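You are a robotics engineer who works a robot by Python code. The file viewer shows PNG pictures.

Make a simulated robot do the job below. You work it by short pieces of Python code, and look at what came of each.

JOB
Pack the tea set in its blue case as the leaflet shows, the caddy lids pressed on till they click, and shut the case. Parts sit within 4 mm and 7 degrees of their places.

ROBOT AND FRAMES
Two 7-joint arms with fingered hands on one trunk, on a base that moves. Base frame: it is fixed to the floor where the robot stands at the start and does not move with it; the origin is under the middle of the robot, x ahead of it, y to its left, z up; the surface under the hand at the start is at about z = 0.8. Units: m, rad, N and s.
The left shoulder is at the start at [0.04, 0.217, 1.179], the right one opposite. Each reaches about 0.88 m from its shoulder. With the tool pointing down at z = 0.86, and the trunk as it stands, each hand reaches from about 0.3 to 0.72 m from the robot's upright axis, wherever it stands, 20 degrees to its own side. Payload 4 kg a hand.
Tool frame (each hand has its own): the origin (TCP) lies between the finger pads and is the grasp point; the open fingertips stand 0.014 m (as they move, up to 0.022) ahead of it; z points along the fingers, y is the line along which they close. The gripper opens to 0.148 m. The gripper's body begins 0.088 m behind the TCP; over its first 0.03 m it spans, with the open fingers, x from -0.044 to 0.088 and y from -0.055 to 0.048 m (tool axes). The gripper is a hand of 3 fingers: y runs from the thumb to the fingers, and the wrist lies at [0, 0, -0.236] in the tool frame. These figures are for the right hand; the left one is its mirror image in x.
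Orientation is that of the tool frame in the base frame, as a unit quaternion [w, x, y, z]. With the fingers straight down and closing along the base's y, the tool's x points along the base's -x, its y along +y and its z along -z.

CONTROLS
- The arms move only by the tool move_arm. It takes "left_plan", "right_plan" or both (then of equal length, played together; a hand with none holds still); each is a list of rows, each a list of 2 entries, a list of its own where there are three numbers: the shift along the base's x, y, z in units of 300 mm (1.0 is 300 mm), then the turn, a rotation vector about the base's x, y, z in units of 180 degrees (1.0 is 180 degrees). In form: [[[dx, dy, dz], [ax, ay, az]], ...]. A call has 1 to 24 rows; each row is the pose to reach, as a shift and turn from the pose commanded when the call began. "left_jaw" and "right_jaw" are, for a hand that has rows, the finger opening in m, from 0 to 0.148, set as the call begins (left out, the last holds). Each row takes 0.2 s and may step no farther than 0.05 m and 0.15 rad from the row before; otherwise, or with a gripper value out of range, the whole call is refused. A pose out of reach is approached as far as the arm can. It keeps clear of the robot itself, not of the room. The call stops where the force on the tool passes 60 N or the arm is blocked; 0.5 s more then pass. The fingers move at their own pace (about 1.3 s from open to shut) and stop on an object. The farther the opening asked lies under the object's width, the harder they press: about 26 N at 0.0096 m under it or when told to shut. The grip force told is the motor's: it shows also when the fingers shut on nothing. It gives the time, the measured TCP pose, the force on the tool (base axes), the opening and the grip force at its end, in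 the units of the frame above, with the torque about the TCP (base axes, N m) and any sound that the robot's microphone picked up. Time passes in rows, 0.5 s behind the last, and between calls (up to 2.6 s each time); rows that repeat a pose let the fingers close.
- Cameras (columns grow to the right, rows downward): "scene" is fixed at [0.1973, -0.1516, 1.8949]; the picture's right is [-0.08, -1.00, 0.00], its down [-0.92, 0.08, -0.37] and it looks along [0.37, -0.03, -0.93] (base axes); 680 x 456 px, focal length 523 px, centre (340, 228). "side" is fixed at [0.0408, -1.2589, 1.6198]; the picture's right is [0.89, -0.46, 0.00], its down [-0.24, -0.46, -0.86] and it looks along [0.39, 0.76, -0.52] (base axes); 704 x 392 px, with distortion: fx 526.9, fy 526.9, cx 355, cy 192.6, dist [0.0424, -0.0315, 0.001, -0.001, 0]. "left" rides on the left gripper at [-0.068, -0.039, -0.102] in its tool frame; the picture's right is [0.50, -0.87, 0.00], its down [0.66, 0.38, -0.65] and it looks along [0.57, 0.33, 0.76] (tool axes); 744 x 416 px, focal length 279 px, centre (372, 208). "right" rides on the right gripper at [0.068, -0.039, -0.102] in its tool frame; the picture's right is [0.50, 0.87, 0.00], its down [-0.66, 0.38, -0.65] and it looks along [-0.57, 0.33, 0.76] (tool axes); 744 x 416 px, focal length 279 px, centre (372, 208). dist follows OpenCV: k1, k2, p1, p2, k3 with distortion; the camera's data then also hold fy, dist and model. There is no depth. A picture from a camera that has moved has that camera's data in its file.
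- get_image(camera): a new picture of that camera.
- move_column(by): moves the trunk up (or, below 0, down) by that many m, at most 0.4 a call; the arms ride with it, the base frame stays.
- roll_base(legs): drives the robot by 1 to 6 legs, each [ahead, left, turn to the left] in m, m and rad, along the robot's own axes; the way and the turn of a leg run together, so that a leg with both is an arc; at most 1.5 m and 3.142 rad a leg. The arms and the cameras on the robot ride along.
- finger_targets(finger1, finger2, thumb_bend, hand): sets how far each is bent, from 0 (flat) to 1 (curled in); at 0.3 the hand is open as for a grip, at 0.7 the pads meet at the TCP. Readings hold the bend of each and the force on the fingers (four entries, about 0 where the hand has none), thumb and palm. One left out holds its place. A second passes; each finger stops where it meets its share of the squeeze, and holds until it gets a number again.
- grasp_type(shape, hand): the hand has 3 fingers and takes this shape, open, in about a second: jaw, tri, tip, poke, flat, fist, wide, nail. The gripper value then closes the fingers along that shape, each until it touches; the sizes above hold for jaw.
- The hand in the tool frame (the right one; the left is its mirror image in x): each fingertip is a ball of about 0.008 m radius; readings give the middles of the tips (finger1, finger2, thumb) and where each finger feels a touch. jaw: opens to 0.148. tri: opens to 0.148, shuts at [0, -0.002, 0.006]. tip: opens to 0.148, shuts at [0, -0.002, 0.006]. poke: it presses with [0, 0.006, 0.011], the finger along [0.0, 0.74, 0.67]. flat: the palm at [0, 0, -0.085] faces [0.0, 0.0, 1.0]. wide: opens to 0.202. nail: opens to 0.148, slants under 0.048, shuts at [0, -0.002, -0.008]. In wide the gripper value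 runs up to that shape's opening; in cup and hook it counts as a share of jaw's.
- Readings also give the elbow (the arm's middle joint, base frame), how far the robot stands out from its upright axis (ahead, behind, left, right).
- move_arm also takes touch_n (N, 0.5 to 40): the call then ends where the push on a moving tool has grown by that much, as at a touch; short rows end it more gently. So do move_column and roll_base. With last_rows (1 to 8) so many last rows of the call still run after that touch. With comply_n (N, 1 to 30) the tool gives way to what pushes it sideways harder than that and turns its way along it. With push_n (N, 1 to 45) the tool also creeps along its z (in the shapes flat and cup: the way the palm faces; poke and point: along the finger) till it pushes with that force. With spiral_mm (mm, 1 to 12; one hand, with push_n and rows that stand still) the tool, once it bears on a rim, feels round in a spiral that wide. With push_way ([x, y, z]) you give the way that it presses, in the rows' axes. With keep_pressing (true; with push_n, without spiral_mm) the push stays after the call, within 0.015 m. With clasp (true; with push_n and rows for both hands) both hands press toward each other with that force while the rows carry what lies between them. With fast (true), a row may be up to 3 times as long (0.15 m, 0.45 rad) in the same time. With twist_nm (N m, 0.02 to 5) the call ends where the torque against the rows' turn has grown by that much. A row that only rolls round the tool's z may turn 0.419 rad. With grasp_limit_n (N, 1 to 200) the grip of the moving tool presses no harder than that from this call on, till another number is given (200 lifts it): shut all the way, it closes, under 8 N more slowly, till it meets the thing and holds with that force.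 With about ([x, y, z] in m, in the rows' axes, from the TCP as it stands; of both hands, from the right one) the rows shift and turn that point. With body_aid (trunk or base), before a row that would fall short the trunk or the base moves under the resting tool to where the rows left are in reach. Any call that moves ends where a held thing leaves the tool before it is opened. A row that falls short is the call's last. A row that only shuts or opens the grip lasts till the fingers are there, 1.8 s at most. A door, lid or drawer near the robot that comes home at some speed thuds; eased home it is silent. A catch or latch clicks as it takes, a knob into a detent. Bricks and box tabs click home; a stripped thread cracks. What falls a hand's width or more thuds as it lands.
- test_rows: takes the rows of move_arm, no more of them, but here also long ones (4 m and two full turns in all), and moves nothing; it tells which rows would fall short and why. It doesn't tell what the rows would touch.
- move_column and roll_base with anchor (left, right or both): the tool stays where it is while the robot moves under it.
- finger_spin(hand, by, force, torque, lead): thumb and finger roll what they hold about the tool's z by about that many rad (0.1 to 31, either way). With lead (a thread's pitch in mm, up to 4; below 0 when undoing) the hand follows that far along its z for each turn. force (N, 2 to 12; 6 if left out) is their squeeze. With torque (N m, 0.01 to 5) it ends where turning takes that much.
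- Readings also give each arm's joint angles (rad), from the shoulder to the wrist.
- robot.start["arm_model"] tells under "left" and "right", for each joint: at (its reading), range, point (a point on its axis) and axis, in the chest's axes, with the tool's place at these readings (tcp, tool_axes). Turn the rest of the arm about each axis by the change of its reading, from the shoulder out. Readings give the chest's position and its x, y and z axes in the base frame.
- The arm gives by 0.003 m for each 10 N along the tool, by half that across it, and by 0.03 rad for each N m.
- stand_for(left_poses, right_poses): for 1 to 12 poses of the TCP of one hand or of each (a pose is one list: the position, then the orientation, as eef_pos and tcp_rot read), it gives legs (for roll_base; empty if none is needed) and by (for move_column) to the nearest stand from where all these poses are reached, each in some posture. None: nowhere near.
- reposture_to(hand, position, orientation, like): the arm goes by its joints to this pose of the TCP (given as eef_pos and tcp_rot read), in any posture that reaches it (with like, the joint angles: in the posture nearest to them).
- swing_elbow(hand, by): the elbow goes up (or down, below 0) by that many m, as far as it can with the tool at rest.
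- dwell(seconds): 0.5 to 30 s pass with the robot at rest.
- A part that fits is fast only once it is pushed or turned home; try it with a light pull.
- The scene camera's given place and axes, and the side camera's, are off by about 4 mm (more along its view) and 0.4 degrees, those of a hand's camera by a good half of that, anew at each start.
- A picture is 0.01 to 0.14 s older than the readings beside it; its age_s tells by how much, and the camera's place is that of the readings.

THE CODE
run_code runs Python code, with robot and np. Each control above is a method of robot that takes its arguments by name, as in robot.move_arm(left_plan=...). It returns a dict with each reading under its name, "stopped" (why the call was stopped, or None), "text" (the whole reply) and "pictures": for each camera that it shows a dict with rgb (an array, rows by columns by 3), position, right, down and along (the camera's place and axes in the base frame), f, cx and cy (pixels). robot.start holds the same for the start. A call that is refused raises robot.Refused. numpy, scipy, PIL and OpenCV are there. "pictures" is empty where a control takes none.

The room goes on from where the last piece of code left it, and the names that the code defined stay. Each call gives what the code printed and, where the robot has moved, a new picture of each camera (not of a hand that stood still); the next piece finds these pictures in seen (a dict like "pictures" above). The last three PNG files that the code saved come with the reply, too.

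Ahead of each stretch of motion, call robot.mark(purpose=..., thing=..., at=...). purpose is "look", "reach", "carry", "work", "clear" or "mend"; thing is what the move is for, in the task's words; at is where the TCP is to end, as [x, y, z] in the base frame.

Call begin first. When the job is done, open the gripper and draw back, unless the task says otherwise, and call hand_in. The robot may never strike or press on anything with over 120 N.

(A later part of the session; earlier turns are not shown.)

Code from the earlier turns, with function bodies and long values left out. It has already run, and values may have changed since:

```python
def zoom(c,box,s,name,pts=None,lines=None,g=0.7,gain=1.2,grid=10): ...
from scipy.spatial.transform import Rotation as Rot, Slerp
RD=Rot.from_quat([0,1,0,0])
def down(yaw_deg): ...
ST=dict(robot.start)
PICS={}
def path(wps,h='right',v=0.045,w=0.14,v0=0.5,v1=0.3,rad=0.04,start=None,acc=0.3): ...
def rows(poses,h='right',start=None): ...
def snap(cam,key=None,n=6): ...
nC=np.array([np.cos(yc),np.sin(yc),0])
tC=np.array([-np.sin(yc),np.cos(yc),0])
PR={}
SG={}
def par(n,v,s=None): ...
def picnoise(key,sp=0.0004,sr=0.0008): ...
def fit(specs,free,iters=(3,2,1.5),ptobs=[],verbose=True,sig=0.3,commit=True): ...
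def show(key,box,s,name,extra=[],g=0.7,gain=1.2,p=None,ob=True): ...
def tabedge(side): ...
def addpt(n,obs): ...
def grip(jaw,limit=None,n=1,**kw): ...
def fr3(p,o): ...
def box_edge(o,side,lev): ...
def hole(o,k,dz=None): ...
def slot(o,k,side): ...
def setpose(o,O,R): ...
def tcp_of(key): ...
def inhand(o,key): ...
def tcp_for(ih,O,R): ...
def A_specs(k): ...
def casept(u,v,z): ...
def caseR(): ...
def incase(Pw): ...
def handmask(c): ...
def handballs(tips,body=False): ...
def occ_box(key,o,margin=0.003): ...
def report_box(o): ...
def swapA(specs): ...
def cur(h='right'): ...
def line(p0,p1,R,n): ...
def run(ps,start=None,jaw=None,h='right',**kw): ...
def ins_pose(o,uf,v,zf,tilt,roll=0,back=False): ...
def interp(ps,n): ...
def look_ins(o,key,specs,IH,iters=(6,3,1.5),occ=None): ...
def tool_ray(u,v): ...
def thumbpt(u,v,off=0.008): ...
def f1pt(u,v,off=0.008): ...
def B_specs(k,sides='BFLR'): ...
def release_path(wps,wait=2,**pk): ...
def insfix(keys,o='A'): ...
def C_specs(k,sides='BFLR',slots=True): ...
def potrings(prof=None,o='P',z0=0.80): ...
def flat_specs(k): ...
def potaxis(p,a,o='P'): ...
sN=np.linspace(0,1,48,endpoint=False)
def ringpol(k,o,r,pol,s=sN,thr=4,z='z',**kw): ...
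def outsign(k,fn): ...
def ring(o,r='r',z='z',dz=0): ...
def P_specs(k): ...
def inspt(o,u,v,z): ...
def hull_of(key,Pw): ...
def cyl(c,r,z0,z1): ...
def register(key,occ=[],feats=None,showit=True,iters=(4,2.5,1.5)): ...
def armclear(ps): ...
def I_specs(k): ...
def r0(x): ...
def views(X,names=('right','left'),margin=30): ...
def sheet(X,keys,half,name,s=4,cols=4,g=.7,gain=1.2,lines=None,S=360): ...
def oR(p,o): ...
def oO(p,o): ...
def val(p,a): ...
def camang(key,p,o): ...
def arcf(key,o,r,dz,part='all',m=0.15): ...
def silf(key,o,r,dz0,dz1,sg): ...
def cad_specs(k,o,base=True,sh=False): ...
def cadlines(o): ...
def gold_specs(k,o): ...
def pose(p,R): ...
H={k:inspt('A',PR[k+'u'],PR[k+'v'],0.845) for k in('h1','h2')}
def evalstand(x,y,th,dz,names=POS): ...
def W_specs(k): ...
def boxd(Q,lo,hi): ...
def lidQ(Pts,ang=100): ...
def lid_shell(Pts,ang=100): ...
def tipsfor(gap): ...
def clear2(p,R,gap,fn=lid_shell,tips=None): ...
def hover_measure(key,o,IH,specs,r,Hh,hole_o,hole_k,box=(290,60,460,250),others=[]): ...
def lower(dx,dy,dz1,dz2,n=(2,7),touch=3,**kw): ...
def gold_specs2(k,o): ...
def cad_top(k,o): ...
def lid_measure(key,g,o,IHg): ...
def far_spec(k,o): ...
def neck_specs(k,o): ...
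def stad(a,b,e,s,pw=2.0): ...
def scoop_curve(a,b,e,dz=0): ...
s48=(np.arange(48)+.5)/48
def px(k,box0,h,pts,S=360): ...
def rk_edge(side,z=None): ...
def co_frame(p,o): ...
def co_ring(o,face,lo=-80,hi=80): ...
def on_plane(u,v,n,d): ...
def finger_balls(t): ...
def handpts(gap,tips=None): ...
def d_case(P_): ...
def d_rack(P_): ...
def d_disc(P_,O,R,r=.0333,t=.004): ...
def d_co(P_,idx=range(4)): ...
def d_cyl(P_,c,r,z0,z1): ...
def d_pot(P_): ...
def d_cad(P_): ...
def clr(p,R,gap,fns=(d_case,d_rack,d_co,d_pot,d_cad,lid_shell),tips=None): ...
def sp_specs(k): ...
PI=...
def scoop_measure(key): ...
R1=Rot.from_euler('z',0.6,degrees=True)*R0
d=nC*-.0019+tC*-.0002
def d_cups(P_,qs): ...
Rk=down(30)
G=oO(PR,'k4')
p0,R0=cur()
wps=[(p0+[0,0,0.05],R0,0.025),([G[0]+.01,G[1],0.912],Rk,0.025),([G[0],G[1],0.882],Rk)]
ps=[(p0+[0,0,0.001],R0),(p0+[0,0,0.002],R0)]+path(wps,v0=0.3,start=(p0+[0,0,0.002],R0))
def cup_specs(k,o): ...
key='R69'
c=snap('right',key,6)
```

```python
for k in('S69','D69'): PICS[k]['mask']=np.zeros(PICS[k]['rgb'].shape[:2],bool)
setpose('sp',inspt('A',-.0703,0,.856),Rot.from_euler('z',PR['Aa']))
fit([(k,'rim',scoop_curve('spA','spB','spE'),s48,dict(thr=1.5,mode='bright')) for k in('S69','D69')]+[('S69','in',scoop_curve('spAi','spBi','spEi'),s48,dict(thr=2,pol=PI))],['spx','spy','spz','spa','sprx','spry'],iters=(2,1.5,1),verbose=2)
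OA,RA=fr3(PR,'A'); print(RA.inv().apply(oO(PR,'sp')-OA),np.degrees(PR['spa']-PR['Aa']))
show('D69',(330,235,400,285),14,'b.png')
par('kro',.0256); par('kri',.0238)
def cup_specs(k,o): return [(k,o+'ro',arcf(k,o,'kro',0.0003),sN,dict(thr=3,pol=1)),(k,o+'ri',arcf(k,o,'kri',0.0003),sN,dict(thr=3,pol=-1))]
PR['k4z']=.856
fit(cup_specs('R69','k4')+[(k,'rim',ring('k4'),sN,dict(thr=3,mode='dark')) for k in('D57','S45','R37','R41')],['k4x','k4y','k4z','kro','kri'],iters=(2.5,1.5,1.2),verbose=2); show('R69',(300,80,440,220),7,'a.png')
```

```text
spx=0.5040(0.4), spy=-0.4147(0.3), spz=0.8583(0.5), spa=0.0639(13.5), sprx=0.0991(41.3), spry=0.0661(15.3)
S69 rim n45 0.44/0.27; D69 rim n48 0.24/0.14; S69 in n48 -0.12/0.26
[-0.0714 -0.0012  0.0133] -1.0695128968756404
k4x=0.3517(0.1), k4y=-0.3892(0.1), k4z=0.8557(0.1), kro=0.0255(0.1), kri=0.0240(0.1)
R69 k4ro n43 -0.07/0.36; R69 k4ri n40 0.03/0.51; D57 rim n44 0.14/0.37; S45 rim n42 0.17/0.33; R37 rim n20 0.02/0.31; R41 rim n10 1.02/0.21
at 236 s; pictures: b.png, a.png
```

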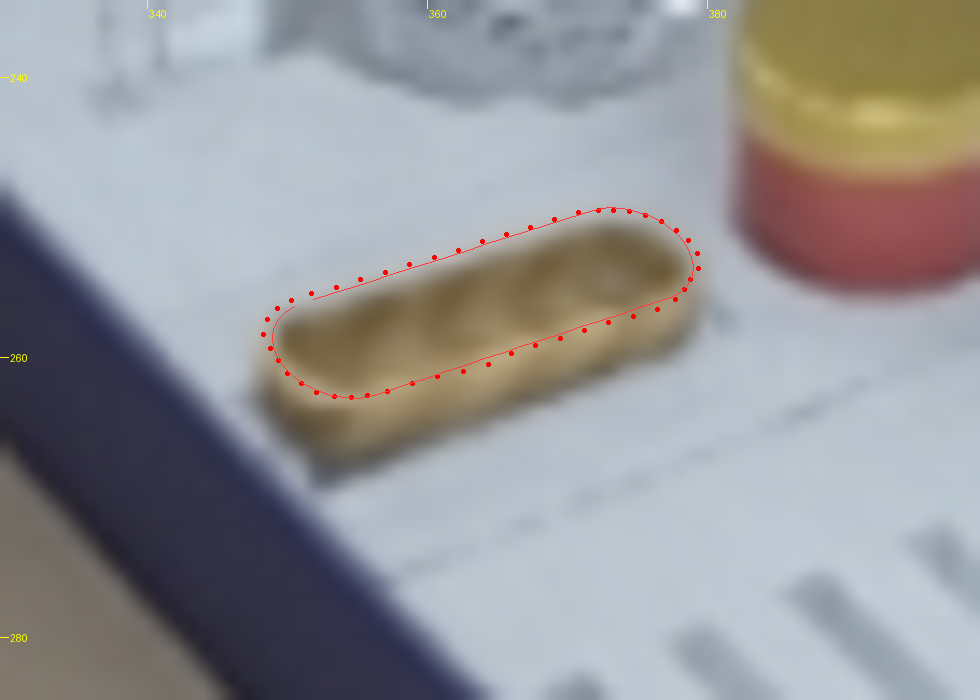

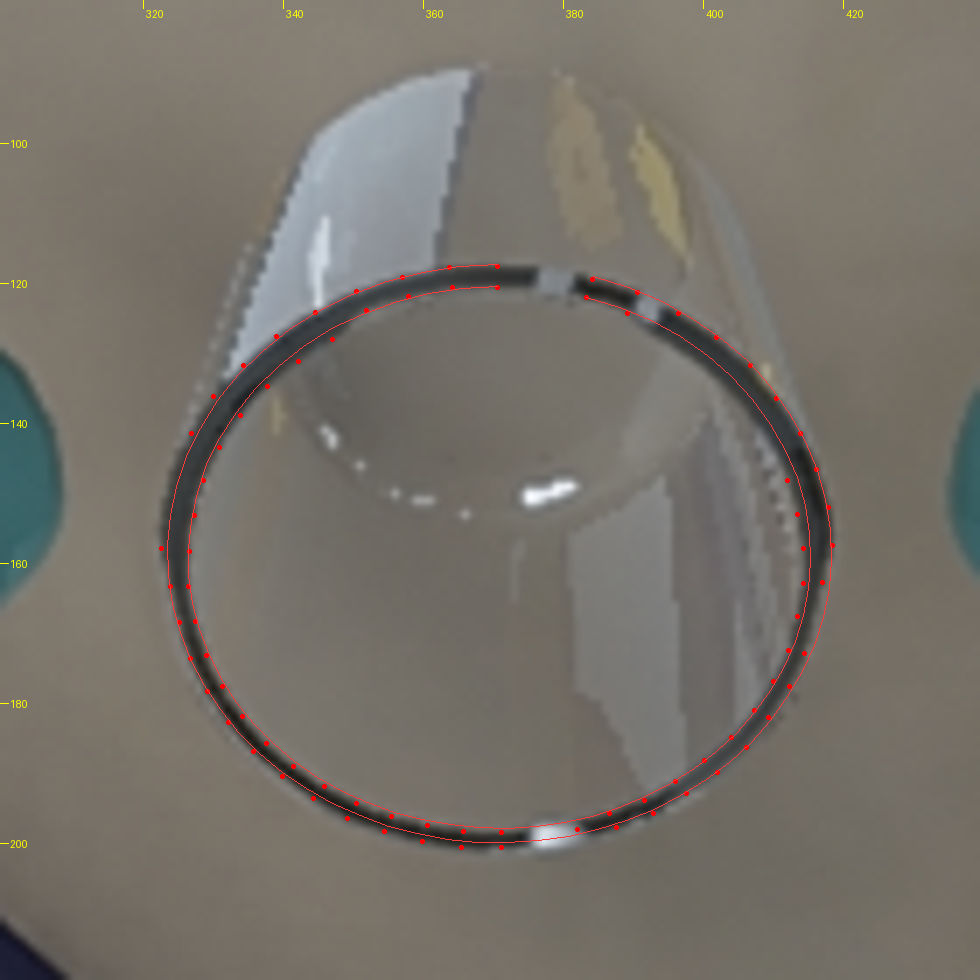

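```python
p0,R0=cur(); off=R0.apply(ST['right_fingertips'][1]); print(off)
tipS=inspt('A',-.130,-.001,.8660); pS=tipS-off
robot.mark(purpose='mend',thing='scoop',at=[float(x) for x in pS+nC*.015])
ps=path([(pS+[-.012,0,.012],R0,0.02),(pS,R0)],v=0.035); print([clr(p,R,0.066)['d_case'] for p,R in ps])
r=run(ps)
key='R70'; c=snap('right',key,6); picnoise(key); PICS[key]['mask']=handmask(c)
O,R=fr3(PR,'sp'); occ=np.vstack([O+R.apply([x,y,z]) for x in(-.042,.042) for y in(-.0145,.0145) for z in(0,-.016)])
register(key,[occ],showit=True)
SG['spry']=(0,.15)
fit(sp_specs(key)+[(k,'rim',scoop_curve('spA','spB','spE'),s48,dict(thr=1.5,mode='bright',sig=.6)) for k in('S69','D69')],['spx','spy','spz','spa','sprx','spry'],iters=(4,2.5,1.5),verbose=2)
print(RA.inv().apply(oO(PR,'sp')-OA),np.degrees(PR['spa']-PR['Aa']))
show(key,(220,170,420,350),6,'b.png',extra=[slot('A','s1',sd)(PR,np.linspace(0,1,5)) for sd in 'FBLR'],g=.6)
pt,Rt=tcp_of(key); print('tip in insert',RA.inv().apply(pt+Rt.apply(ST['right_fingertips'][1])-OA), RA.inv().apply(cur()[0]+Rt.apply(ST['right_fingertips'][1])-OA))
```

```text
[ 0.02    0.0361 -0.0066]
[61.5, 46.2, 29.5, 15.4, 4.9]
t 237.0 stopped: None | pos [ 0.4255 -0.4572  0.872 ] yaw 30.0 z [-0.003 -0.003 -1.   ] F [0.0, 0.3, 0.5] M [-0.01, 0.01, -0.02] gap 0.0667 grip 0.1 ff [0.1, 0.0, 0.0, 0.2, 0.0, 0.1]
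   q [ 0.99  1.52 -1.23  2.01 -2.19  1.64  1.26] tips [[0.0343, 0.0217, 0.0058], [-0.0354, 0.0213, 0.0065], [0.0004, -0.0412, 0.0065]]
   >> right joints allow a turn about the tool's z of: [1.745, -4.189]
R70c_0=-0.0002(0.4), R70c_1=-0.0000(0.3), R70c_2=0.0000(0.3), R70c_3=0.0003(0.8), R70c_4=-0.0002(0.7), R70c_5=-0.0003(0.7)
R70c q1 n11 -0.12/0.28; R70c q2 n20 -0.38/0.16; R70c q3 n18 -0.47/0.17; R70c q4 n9 -0.75/0.41; R70c CB n17 -0.03/0.03; R70c BL n9 0.01/0.03; R70c coL n5 -0.06/0.11
spx=0.5036(0.5), spy=-0.4144(0.5), spz=0.8585(0.5), spa=0.0779(9.2), sprx=0.0395(13.5), spry=0.0814(7.1)
R70 in n47 -0.01/0.18; R70 out n35 -0.13/0.49; S69 rim n47 0.28/0.31; D69 rim n48 0.42/0.13
[-0.0718 -0.0008  0.0135] -0.2642160410847814
tip in insert [-0.1298 -0.0011  0.0198] [-0.1303 -0.0027  0.0203]
at 237 s; pictures: scene, right, side, a.png, b.png
```

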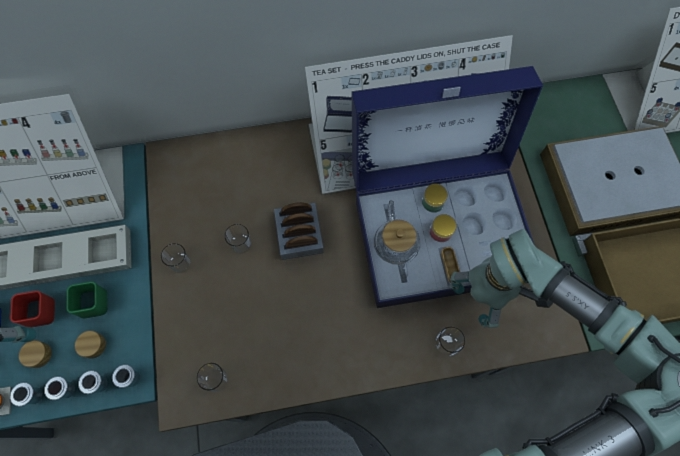

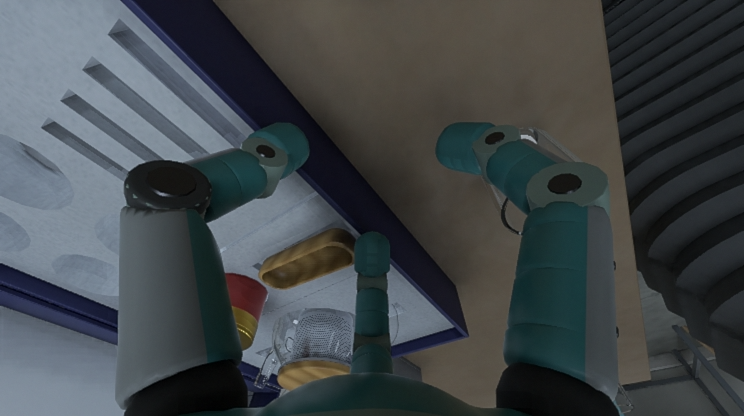

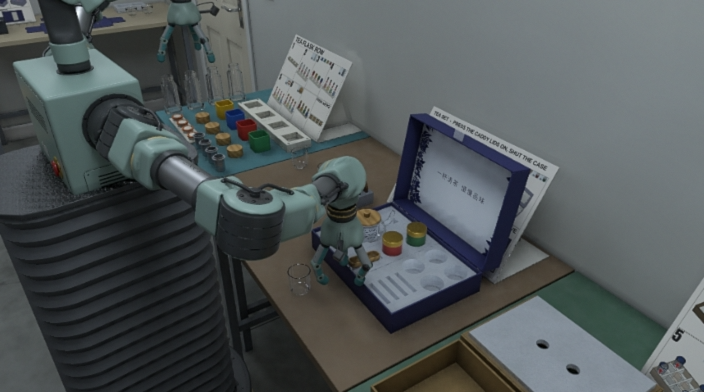

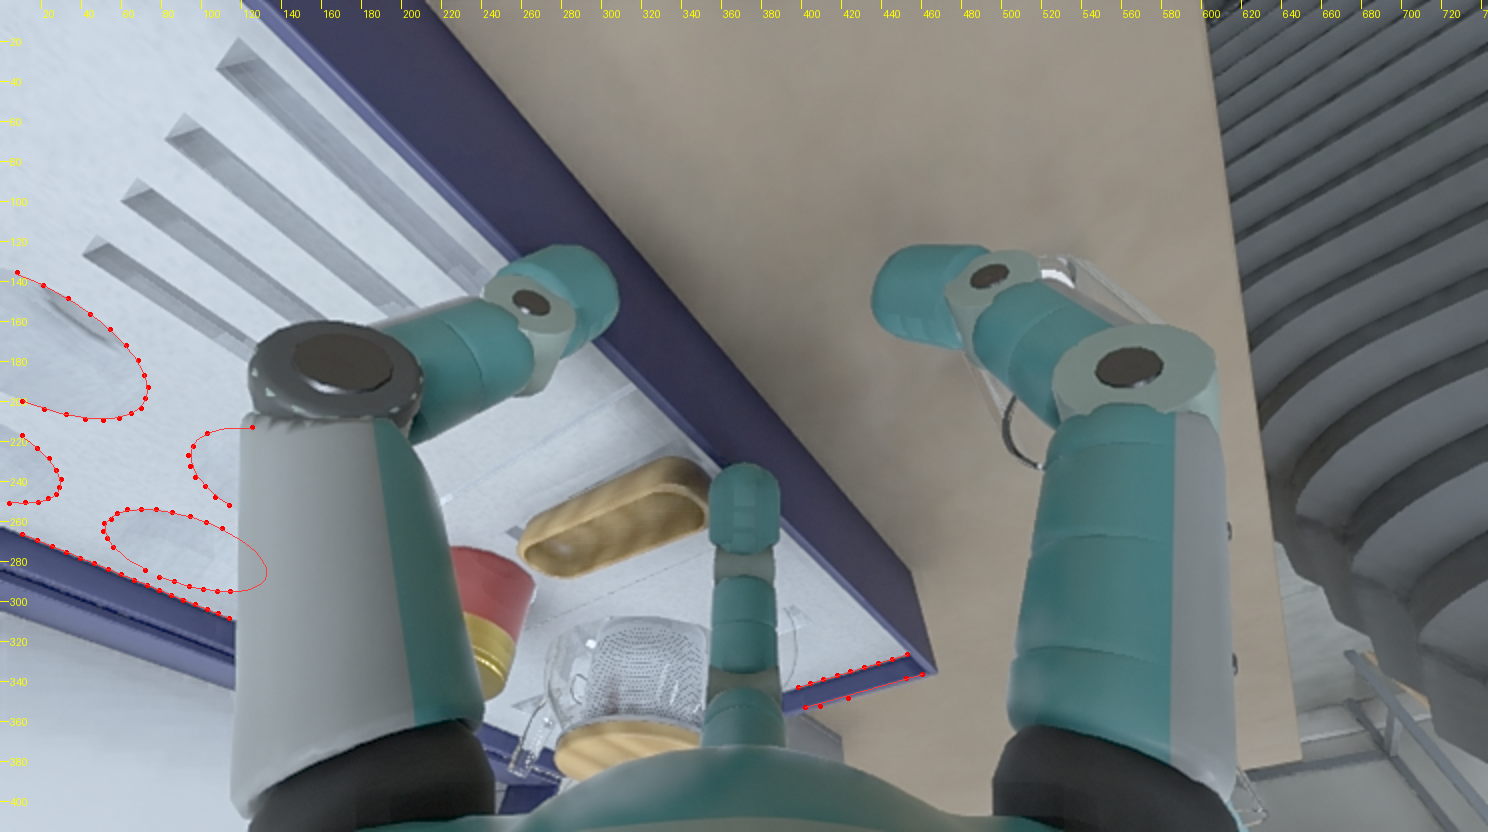

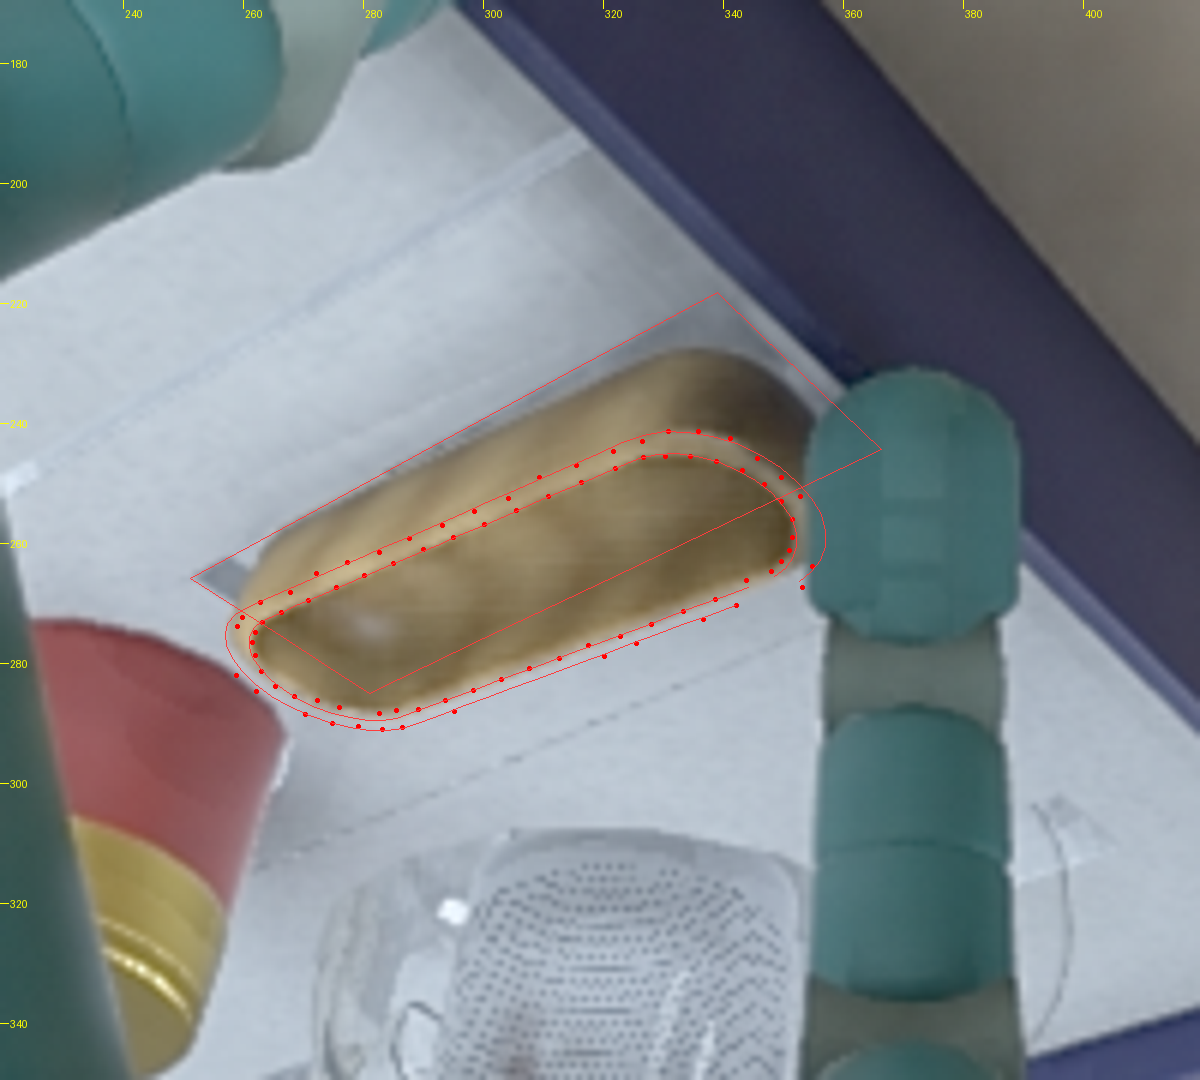

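```python
p0,R0=cur()
r=run(line(p0,p0+nC*.0155+tC*.001,R0,4),touch_n=3)
key='R71'; c=snap('right',key,6); picnoise(key); PICS[key]['mask']=handmask(c); snap('side','D71',6)
setpose('sp',inspt('A',-.0700,0,.856),Rot.from_euler('z',PR['Aa']))
O,R=fr3(PR,'sp'); occ=np.vstack([O+R.apply([x,y,z]) for x in(-.042,.042) for y in(-.0145,.0145) for z in(0,-.016)])
register(key,[occ],showit=False)
fit(sp_specs(key),['spx','spy','spz','spa','sprx','spry'],iters=(4,2.5,1.5),verbose=2)
print(RA.inv().apply(oO(PR,'sp')-OA),np.degrees(PR['spa']-PR['Aa']))
show(key,(220,170,420,350),6,'b.png',extra=[slot('A','s1',sd)(PR,np.linspace(0,1,5)) for sd in 'FBLR'],g=.6)
```

```text
t 238.4 stopped: None | pos [ 0.4408 -0.4532  0.8725] yaw 30.0 z [-0.006 -0.002 -1.   ] F [-0.2, 0.3, -0.2] M [0.01, 0.03, 0.0] gap 0.0667 grip 0.1 ff [0.0, 0.0, 0.0, 0.1, 0.1, 0.1]
   q [ 1.    1.47 -1.22  1.96 -2.21  1.68  1.24] tips [[0.0343, 0.0217, 0.0058], [-0.0354, 0.0213, 0.0065], [0.0004, -0.0412, 0.0065]]
   >> right joints allow a turn about the tool's z of: [1.745, -4.189]
R71c_0=-0.0001(0.4), R71c_1=0.0000(0.2), R71c_2=0.0004(0.3), R71c_3=0.0003(0.8), R71c_4=-0.0003(0.7), R71c_5=-0.0009(0.7)
R71c q1 n12 -0.17/0.34; R71c q2 n18 -0.40/0.16; R71c q3 n18 -0.47/0.29; R71c q4 n3 -1.01/0.09; R71c CB n17 -0.03/0.03; R71c BL n10 0.10/0.05; R71c coL n6 -0.18/0.09
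spx=0.5028(2.5), spy=-0.4152(2.6), spz=0.8566(3.0), spa=0.0937(22.1), sprx=0.0451(34.9), spry=0.0276(23.3)
R71 in n38 -0.01/0.15; R71 out n23 -0.01/0.24
[-0.0727 -0.0015  0.0116] 0.6390757343915598
at 238 s; pictures: scene, right, side, b.png
```

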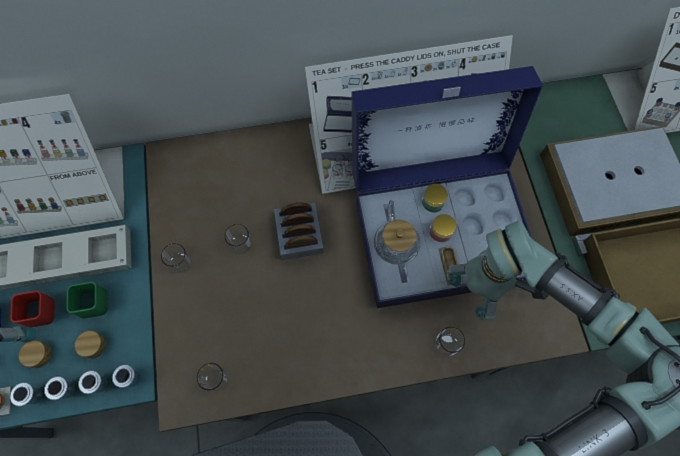

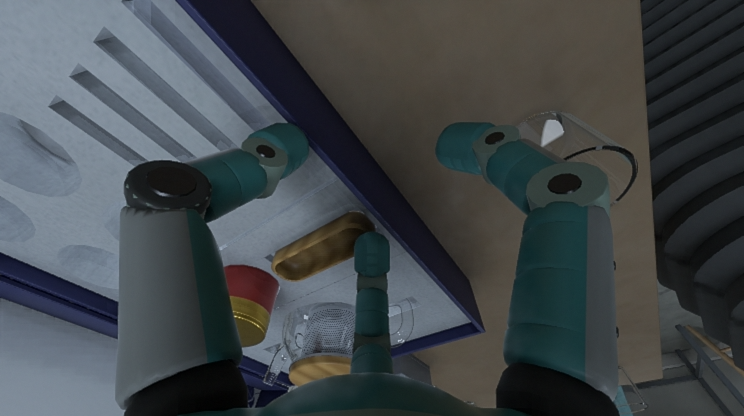

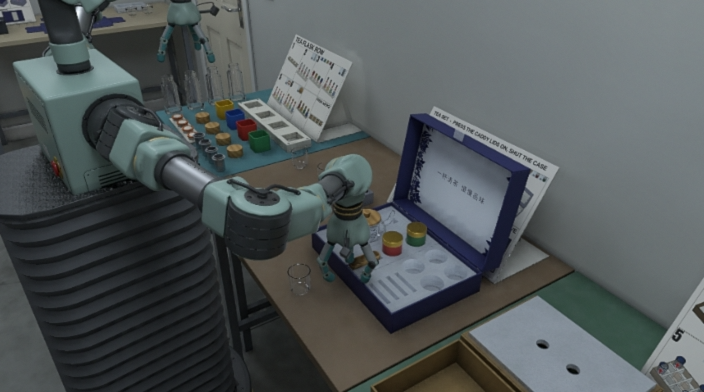

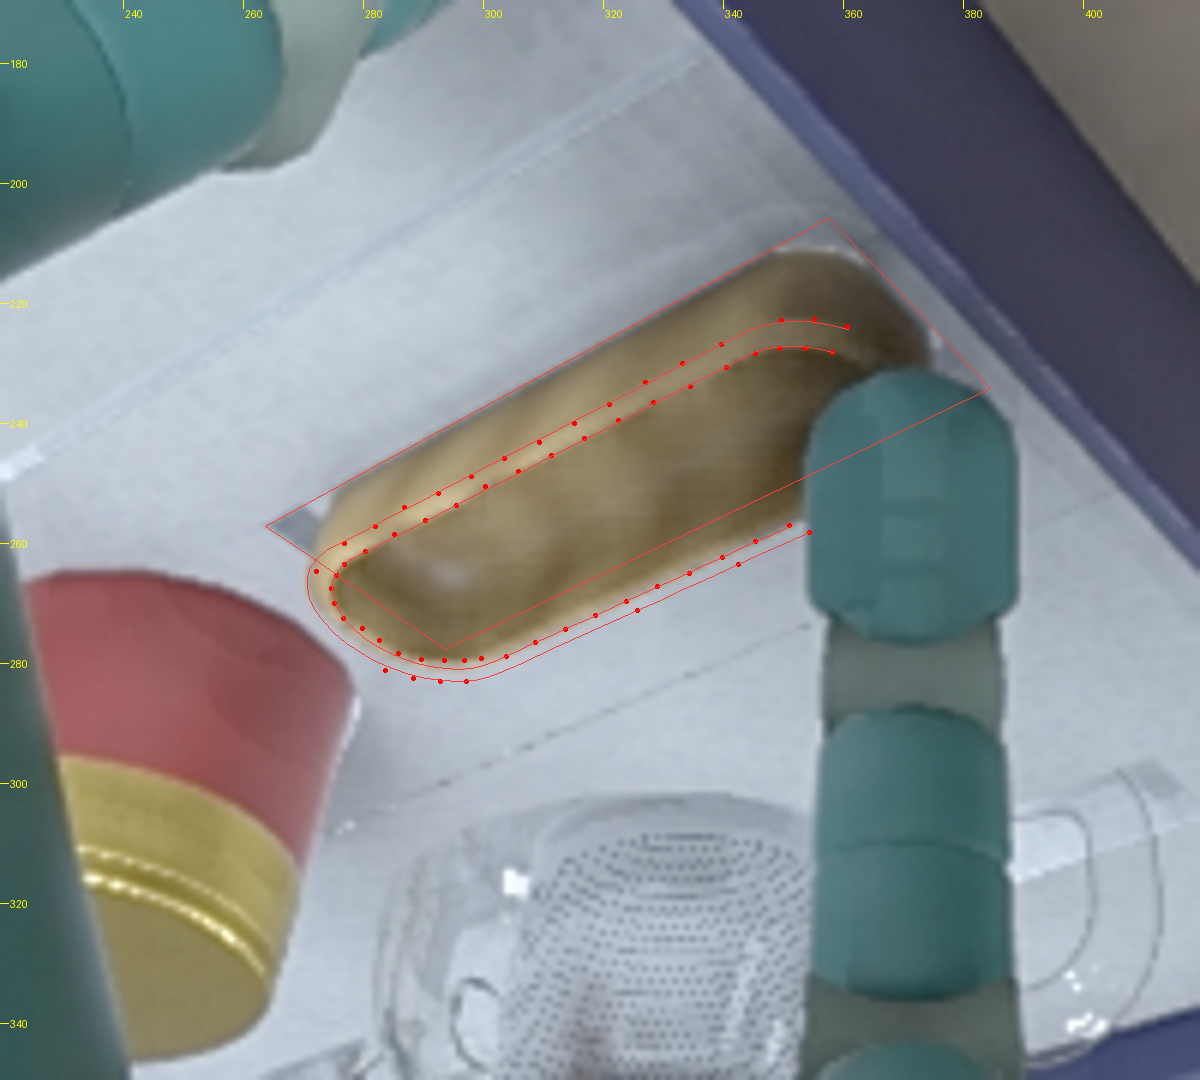

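```python
p0,R0=cur(); G=oO(PR,'k4'); drift=tcp_of('R71')[0]-p0
robot.mark(purpose='reach',thing='cup',at=[float(G[0]),float(G[1]),0.8555])
wps=[(p0+[-.008,.003,.022],Rk,0.015),([G[0]-.0005,G[1]-.001,0.895],Rk,0.016),([G[0]-.0005,G[1]-.001,0.8555],Rk)]
ps=path(wps,v=0.035)
def d_k(P_,o='k4'):
    c=oO(PR,o); return d_cyl(P_,c,.0256,.8,.856)
print([min(clr(p,R,0.066,fns=(d_k,d_case)).values()) for p,R in ps])
r=run(ps)
r=grip(0.0,limit=9,n=2)
key='R72'; c=snap('right',key,6); picnoise(key); PICS[key]['mask']=handmask(c); snap('side','D72',6); snap('scene','S72',6)
fit(cup_specs(key,'k4'),['k4'+a for a in('x','y','z','rx','ry')],iters=(5,3,2,1.2),verbose=2); show(key,(300,90,440,250),6,'a.png')
IHk=inhand('k4',key); print(IHk[0],np.degrees((IHk[1]*RD.inv()).as_rotvec()))
zoom(PICS['D72'],(330,235,400,285),14,'b.png')
```

```text
[16.6, 27.4, 25.1, 24.3, 17.8, 6.1, 5.7]
t 240.3 stopped: None | pos [ 0.3525 -0.392   0.8555] yaw 30.4 z [ 0.005 -0.003 -1.   ] F [1.1, 1.0, 0.2] M [0.02, -0.04, -0.04] gap 0.0667 grip 0.1 ff [0.1, 0.0, 0.0, 0.0, 0.0, 0.1]
   q [ 0.89  1.52 -1.26  2.36 -2.34  1.59  1.64] tips [[0.0343, 0.0217, 0.0058], [-0.0354, 0.0213, 0.0065], [0.0004, -0.0412, 0.0065]]
   >> right joints allow a turn about the tool's z of: [1.222, -4.538]
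t 241.8 stopped: None | pos [ 0.3526 -0.3922  0.8552] yaw 30.4 z [ 0.005 -0.003 -1.   ] F [-0.5, 0.3, -0.5] M [-0.01, 0.01, 0.05] gap 0.0466 grip 9.0 ff [8.0, 7.2, 0.0, 0.1, 7.5, 0.0]
   q [ 0.89  1.52 -1.26  2.36 -2.34  1.59  1.64] tips [[0.027, 0.0156, 0.0058], [-0.0263, 0.0161, 0.0044], [0.0005, -0.0288, 0.0052]]
   >> left_mean force: [-0.13, 0.0, -0.12] | right_mean force: [-0.04, -0.09, 0.33] | right_touch: [[0.0222, 0.013, 0.0047], [-0.0224, 0.0146, 0.0049], [0.001, -0.0243, 0.0052]] | right joints allow a turn about the tool's z of: [1.222, -4.538]
k4x=0.3500(0.2), k4y=-0.3890(0.3), k4z=0.8563(0.4), k4rx=0.0216(8.0), k4ry=-0.0202(8.6)
R72 k4ro n20 -0.10/0.16; R72 k4ri n29 0.08/0.15
[-0.0005  0.0013 -0.0011] [-1.0791 -1.3883 30.4051]
at 242 s; pictures: scene, right, side, a.png, b.png
```

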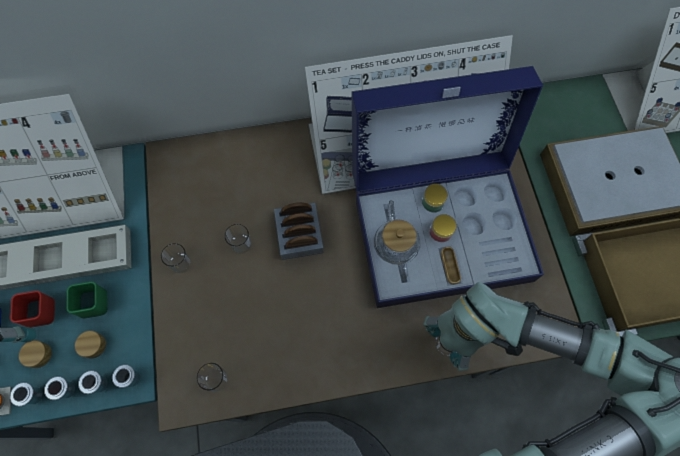

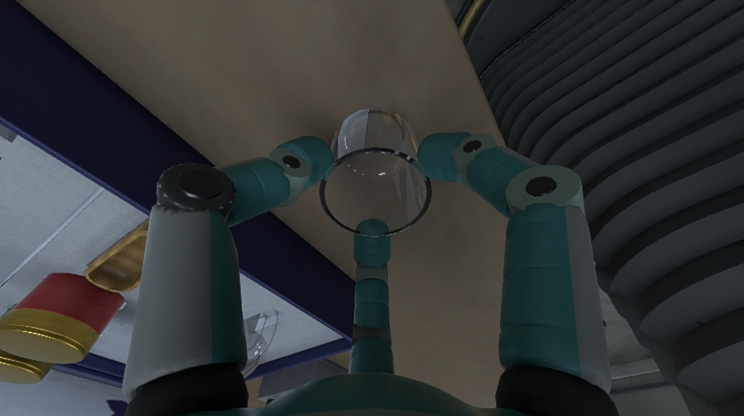

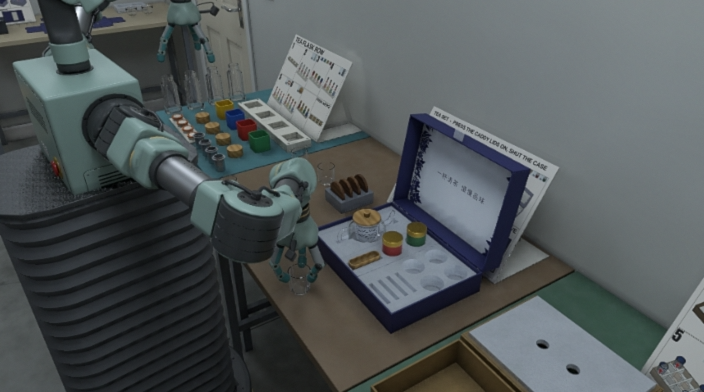

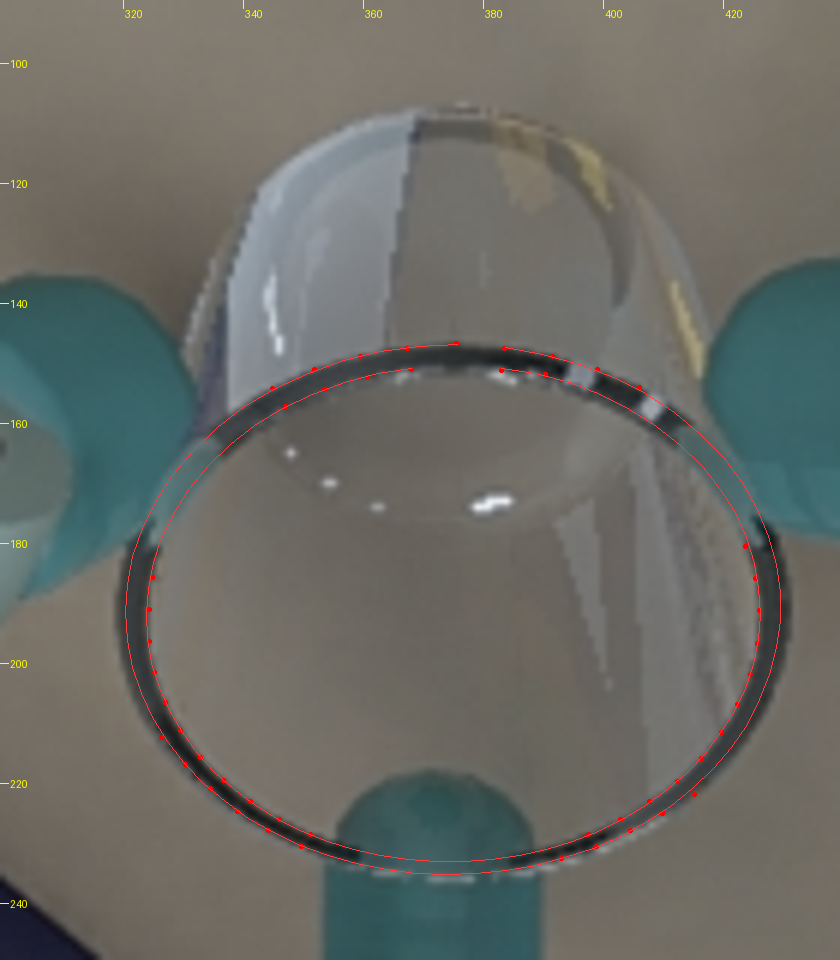

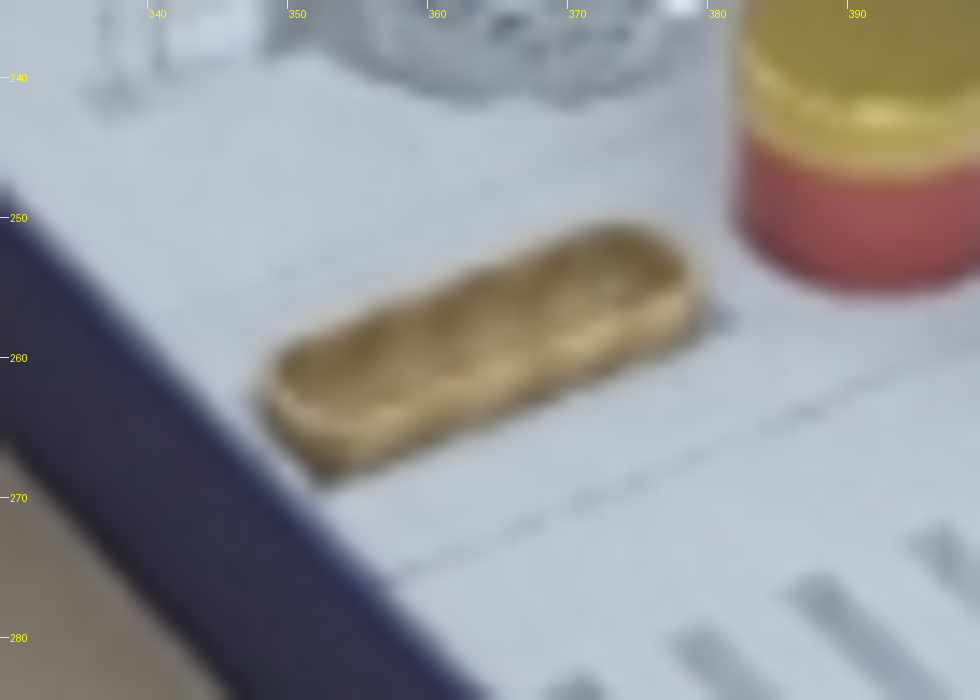

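```python
for o in('k1','k2','k3','k4'):
    for a in('rx','ry'): par(o+a,0,.006)
PR['kro']=.0260; PR['kri']=.0238
for a in('x','y','z','rx','ry','a'): par('kt'+a,PR['k4'+a])
PR.update(ktx=.3517,kty=-.3892,ktz=.856,ktrx=0,ktry=0); SG['ktz']=(.856,.0005)
fit(cup_specs('R69','kt')+cup_specs('R72','k4'),['ktx','kty','ktz','k4x','k4y','k4z','k4rx','k4ry','kro','kri'],iters=(2,1.5,1.2),verbose=2); show('R72',(300,90,440,250),6,'c.png')
IHk=inhand('k4','R72'); print(IHk[0],np.degrees((IHk[1]*RD.inv()).as_rotvec()))
def cup_path(q,ih,lift=.085,via=[]):
    p0,R0=cur(); pT,_=tcp_for(ih,np.r_[H[q][:2],.845+.056+.010],Rot.identity())
    return [(p0+[0.004,0,lift],Rk,0.05)]+via+[([pT[0]-.003,pT[1],.944],Rk,0.03),(pT,Rk)],pT
wps,pT=cup_path('q2',IHk); ps=path(wps,v=0.042,v0=0.2); print(robot.test_rows(right_plan=rows(ps))['text'])
print([min(clr(p,R,0.047).values()) for p,R in ps], [round(float(d_cad(np.array([p-[0,0,.055]]))[0]-.026)*1000) for p,R in ps])
```

```text
ktx=0.3521(0.2), kty=-0.3889(0.3), ktz=0.8560(0.5), k4x=0.3497(0.2), k4y=-0.3895(0.4), k4z=0.8575(0.5), k4rx=0.0001(4.7), k4ry=-0.0010(4.9), kro=0.0259(0.1), kri=0.0237(0.1)
R69 ktro n38 0.12/0.28; R69 ktri n39 -0.08/0.08; R72 k4ro n32 -0.02/0.11; R72 k4ri n30 0.03/0.09
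[-0.      0.001  -0.0023] [-0.1683  0.0123 30.4048]
every row is in reach
right fingertips at the last pose, as now bent (base frame): [[0.631, -0.476, 0.902], [0.678, -0.449, 0.903], [0.676, -0.501, 0.903]]
[68.0, 72.7, 82.3, 80.9, 72.6, 74.8, 55.6, 43.0, 43.4, 46.9, 45.0, 33.4, 26.2] [181, 179, 172, 142, 104, 67, 33, 5, -3, 17, 22, 26, 26]
at 242 s; pictures: scene, side, c.png
```

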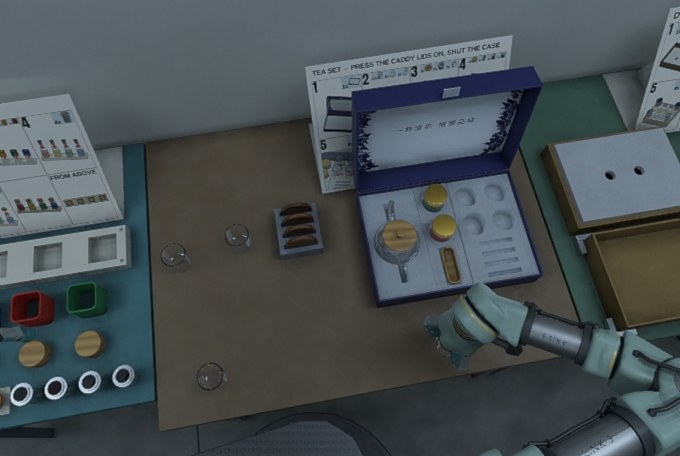

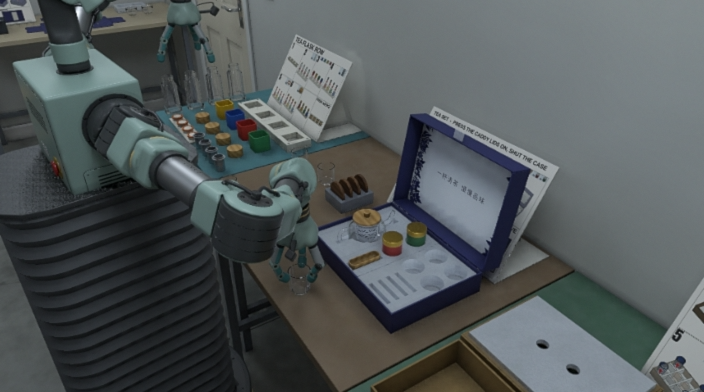

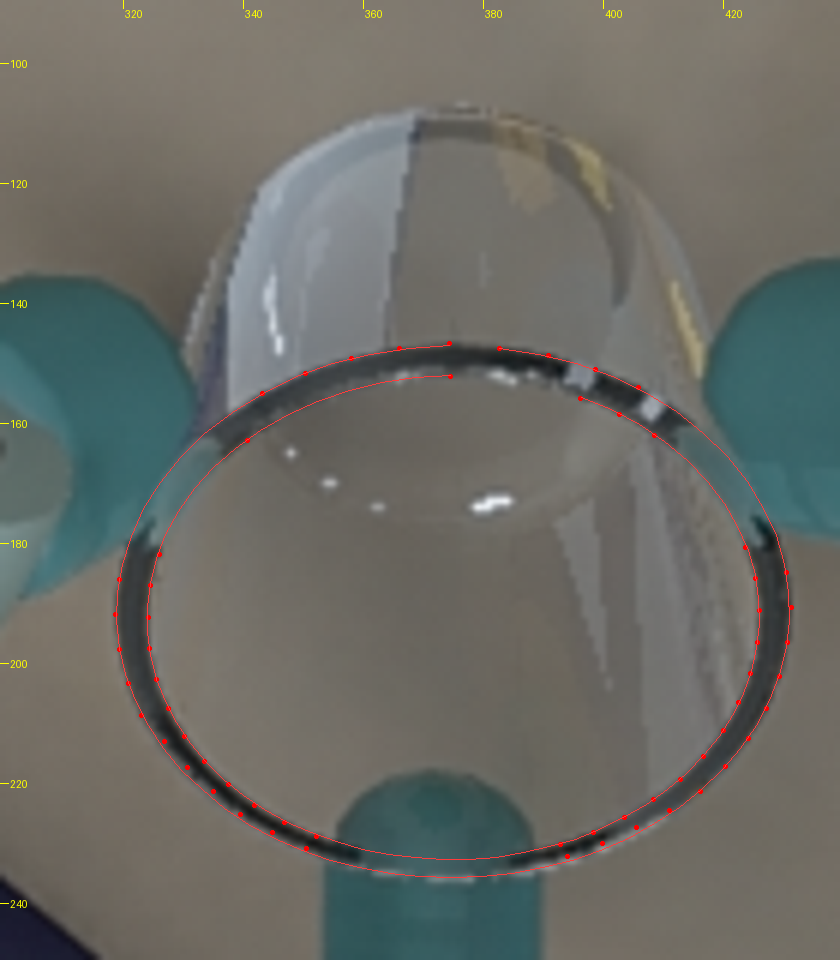

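```python
wps,pT=cup_path('q2',IHk,via=[([0.52,-0.485,0.945],Rk,0.08)]); ps=path(wps,v=0.042,v0=0.2)
m=min(float(min(d_cad(np.array([p-[0,0,.055]]))[0],1)-.026) for p,R in ps); print(m)
robot.mark(purpose='carry',thing='cup',at=[float(pT[0]),float(pT[1]),0.869])
r=run(ps)
def cup_measure(key,o,q,ih):
    c=snap('right',key,6); picnoise(key)
    return hover_measure(key,o,ih,cup_specs,.026,.056,'C',q)
O,foot,h,h2=cup_measure('R73','k4','q2',IHk)
```

```text
0.02438289509138467
t 245.0 stopped: None | pos [ 0.6637 -0.4748  0.908 ] yaw 30.0 z [-0.002  0.001 -1.   ] F [-0.2, 0.2, -0.6] M [-0.01, 0.01, -0.01] gap 0.0473 grip 8.8 ff [7.8, 7.2, 0.0, 0.0, 7.8, 0.0]
   q [ 1.37  0.88 -1.25  0.78 -2.41  1.94  0.5 ] tips [[0.027, 0.0156, 0.0058], [-0.0263, 0.0161, 0.0044], [0.0005, -0.0288, 0.0052]]
   >> right_touch: [[0.0228, 0.0136, 0.0046], [-0.0219, 0.0139, 0.005], [0.0005, -0.0236, 0.0048]] | right joints allow a turn about the tool's z of: [2.618, -3.491]
R73c_0=0.0011(0.2), R73c_1=-0.0010(0.2), R73c_2=0.0010(0.2), R73c_3=0.0009(0.8), R73c_4=0.0012(0.7), R73c_5=-0.0021(0.5)
R73c q1 n10 -0.53/0.42; R73c q2 n11 -0.90/0.32; R73c q4 n23 -0.66/0.58; R73c AB n7 0.06/0.09; R73c BB n25 0.11/0.03; R73c CB n18 -0.06/0.05; R73c BL n8 0.16/0.06; R73c coL n8 -0.40/0.05
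k4x=0.6631(0.1), k4y=-0.4735(0.2), k4z=0.9082(0.2), k4rx=-0.0007(4.8), k4ry=-0.0001(4.8)
R73 k4ro n32 0.00/0.15; R73 k4ri n35 -0.03/0.11
q2u=0.0814(0.3), q2v=0.0336(0.2)
R73c q2 n17 -0.07/0.23
top [ 0.6631 -0.4735  0.9082] foot [ 0.6631 -0.4736  0.8522] hole [ 0.6622 -0.4765  0.845 ] hole seen [ 0.662 -0.477  0.845]
at 245 s; pictures: scene, right, side, a.png, b.png
```

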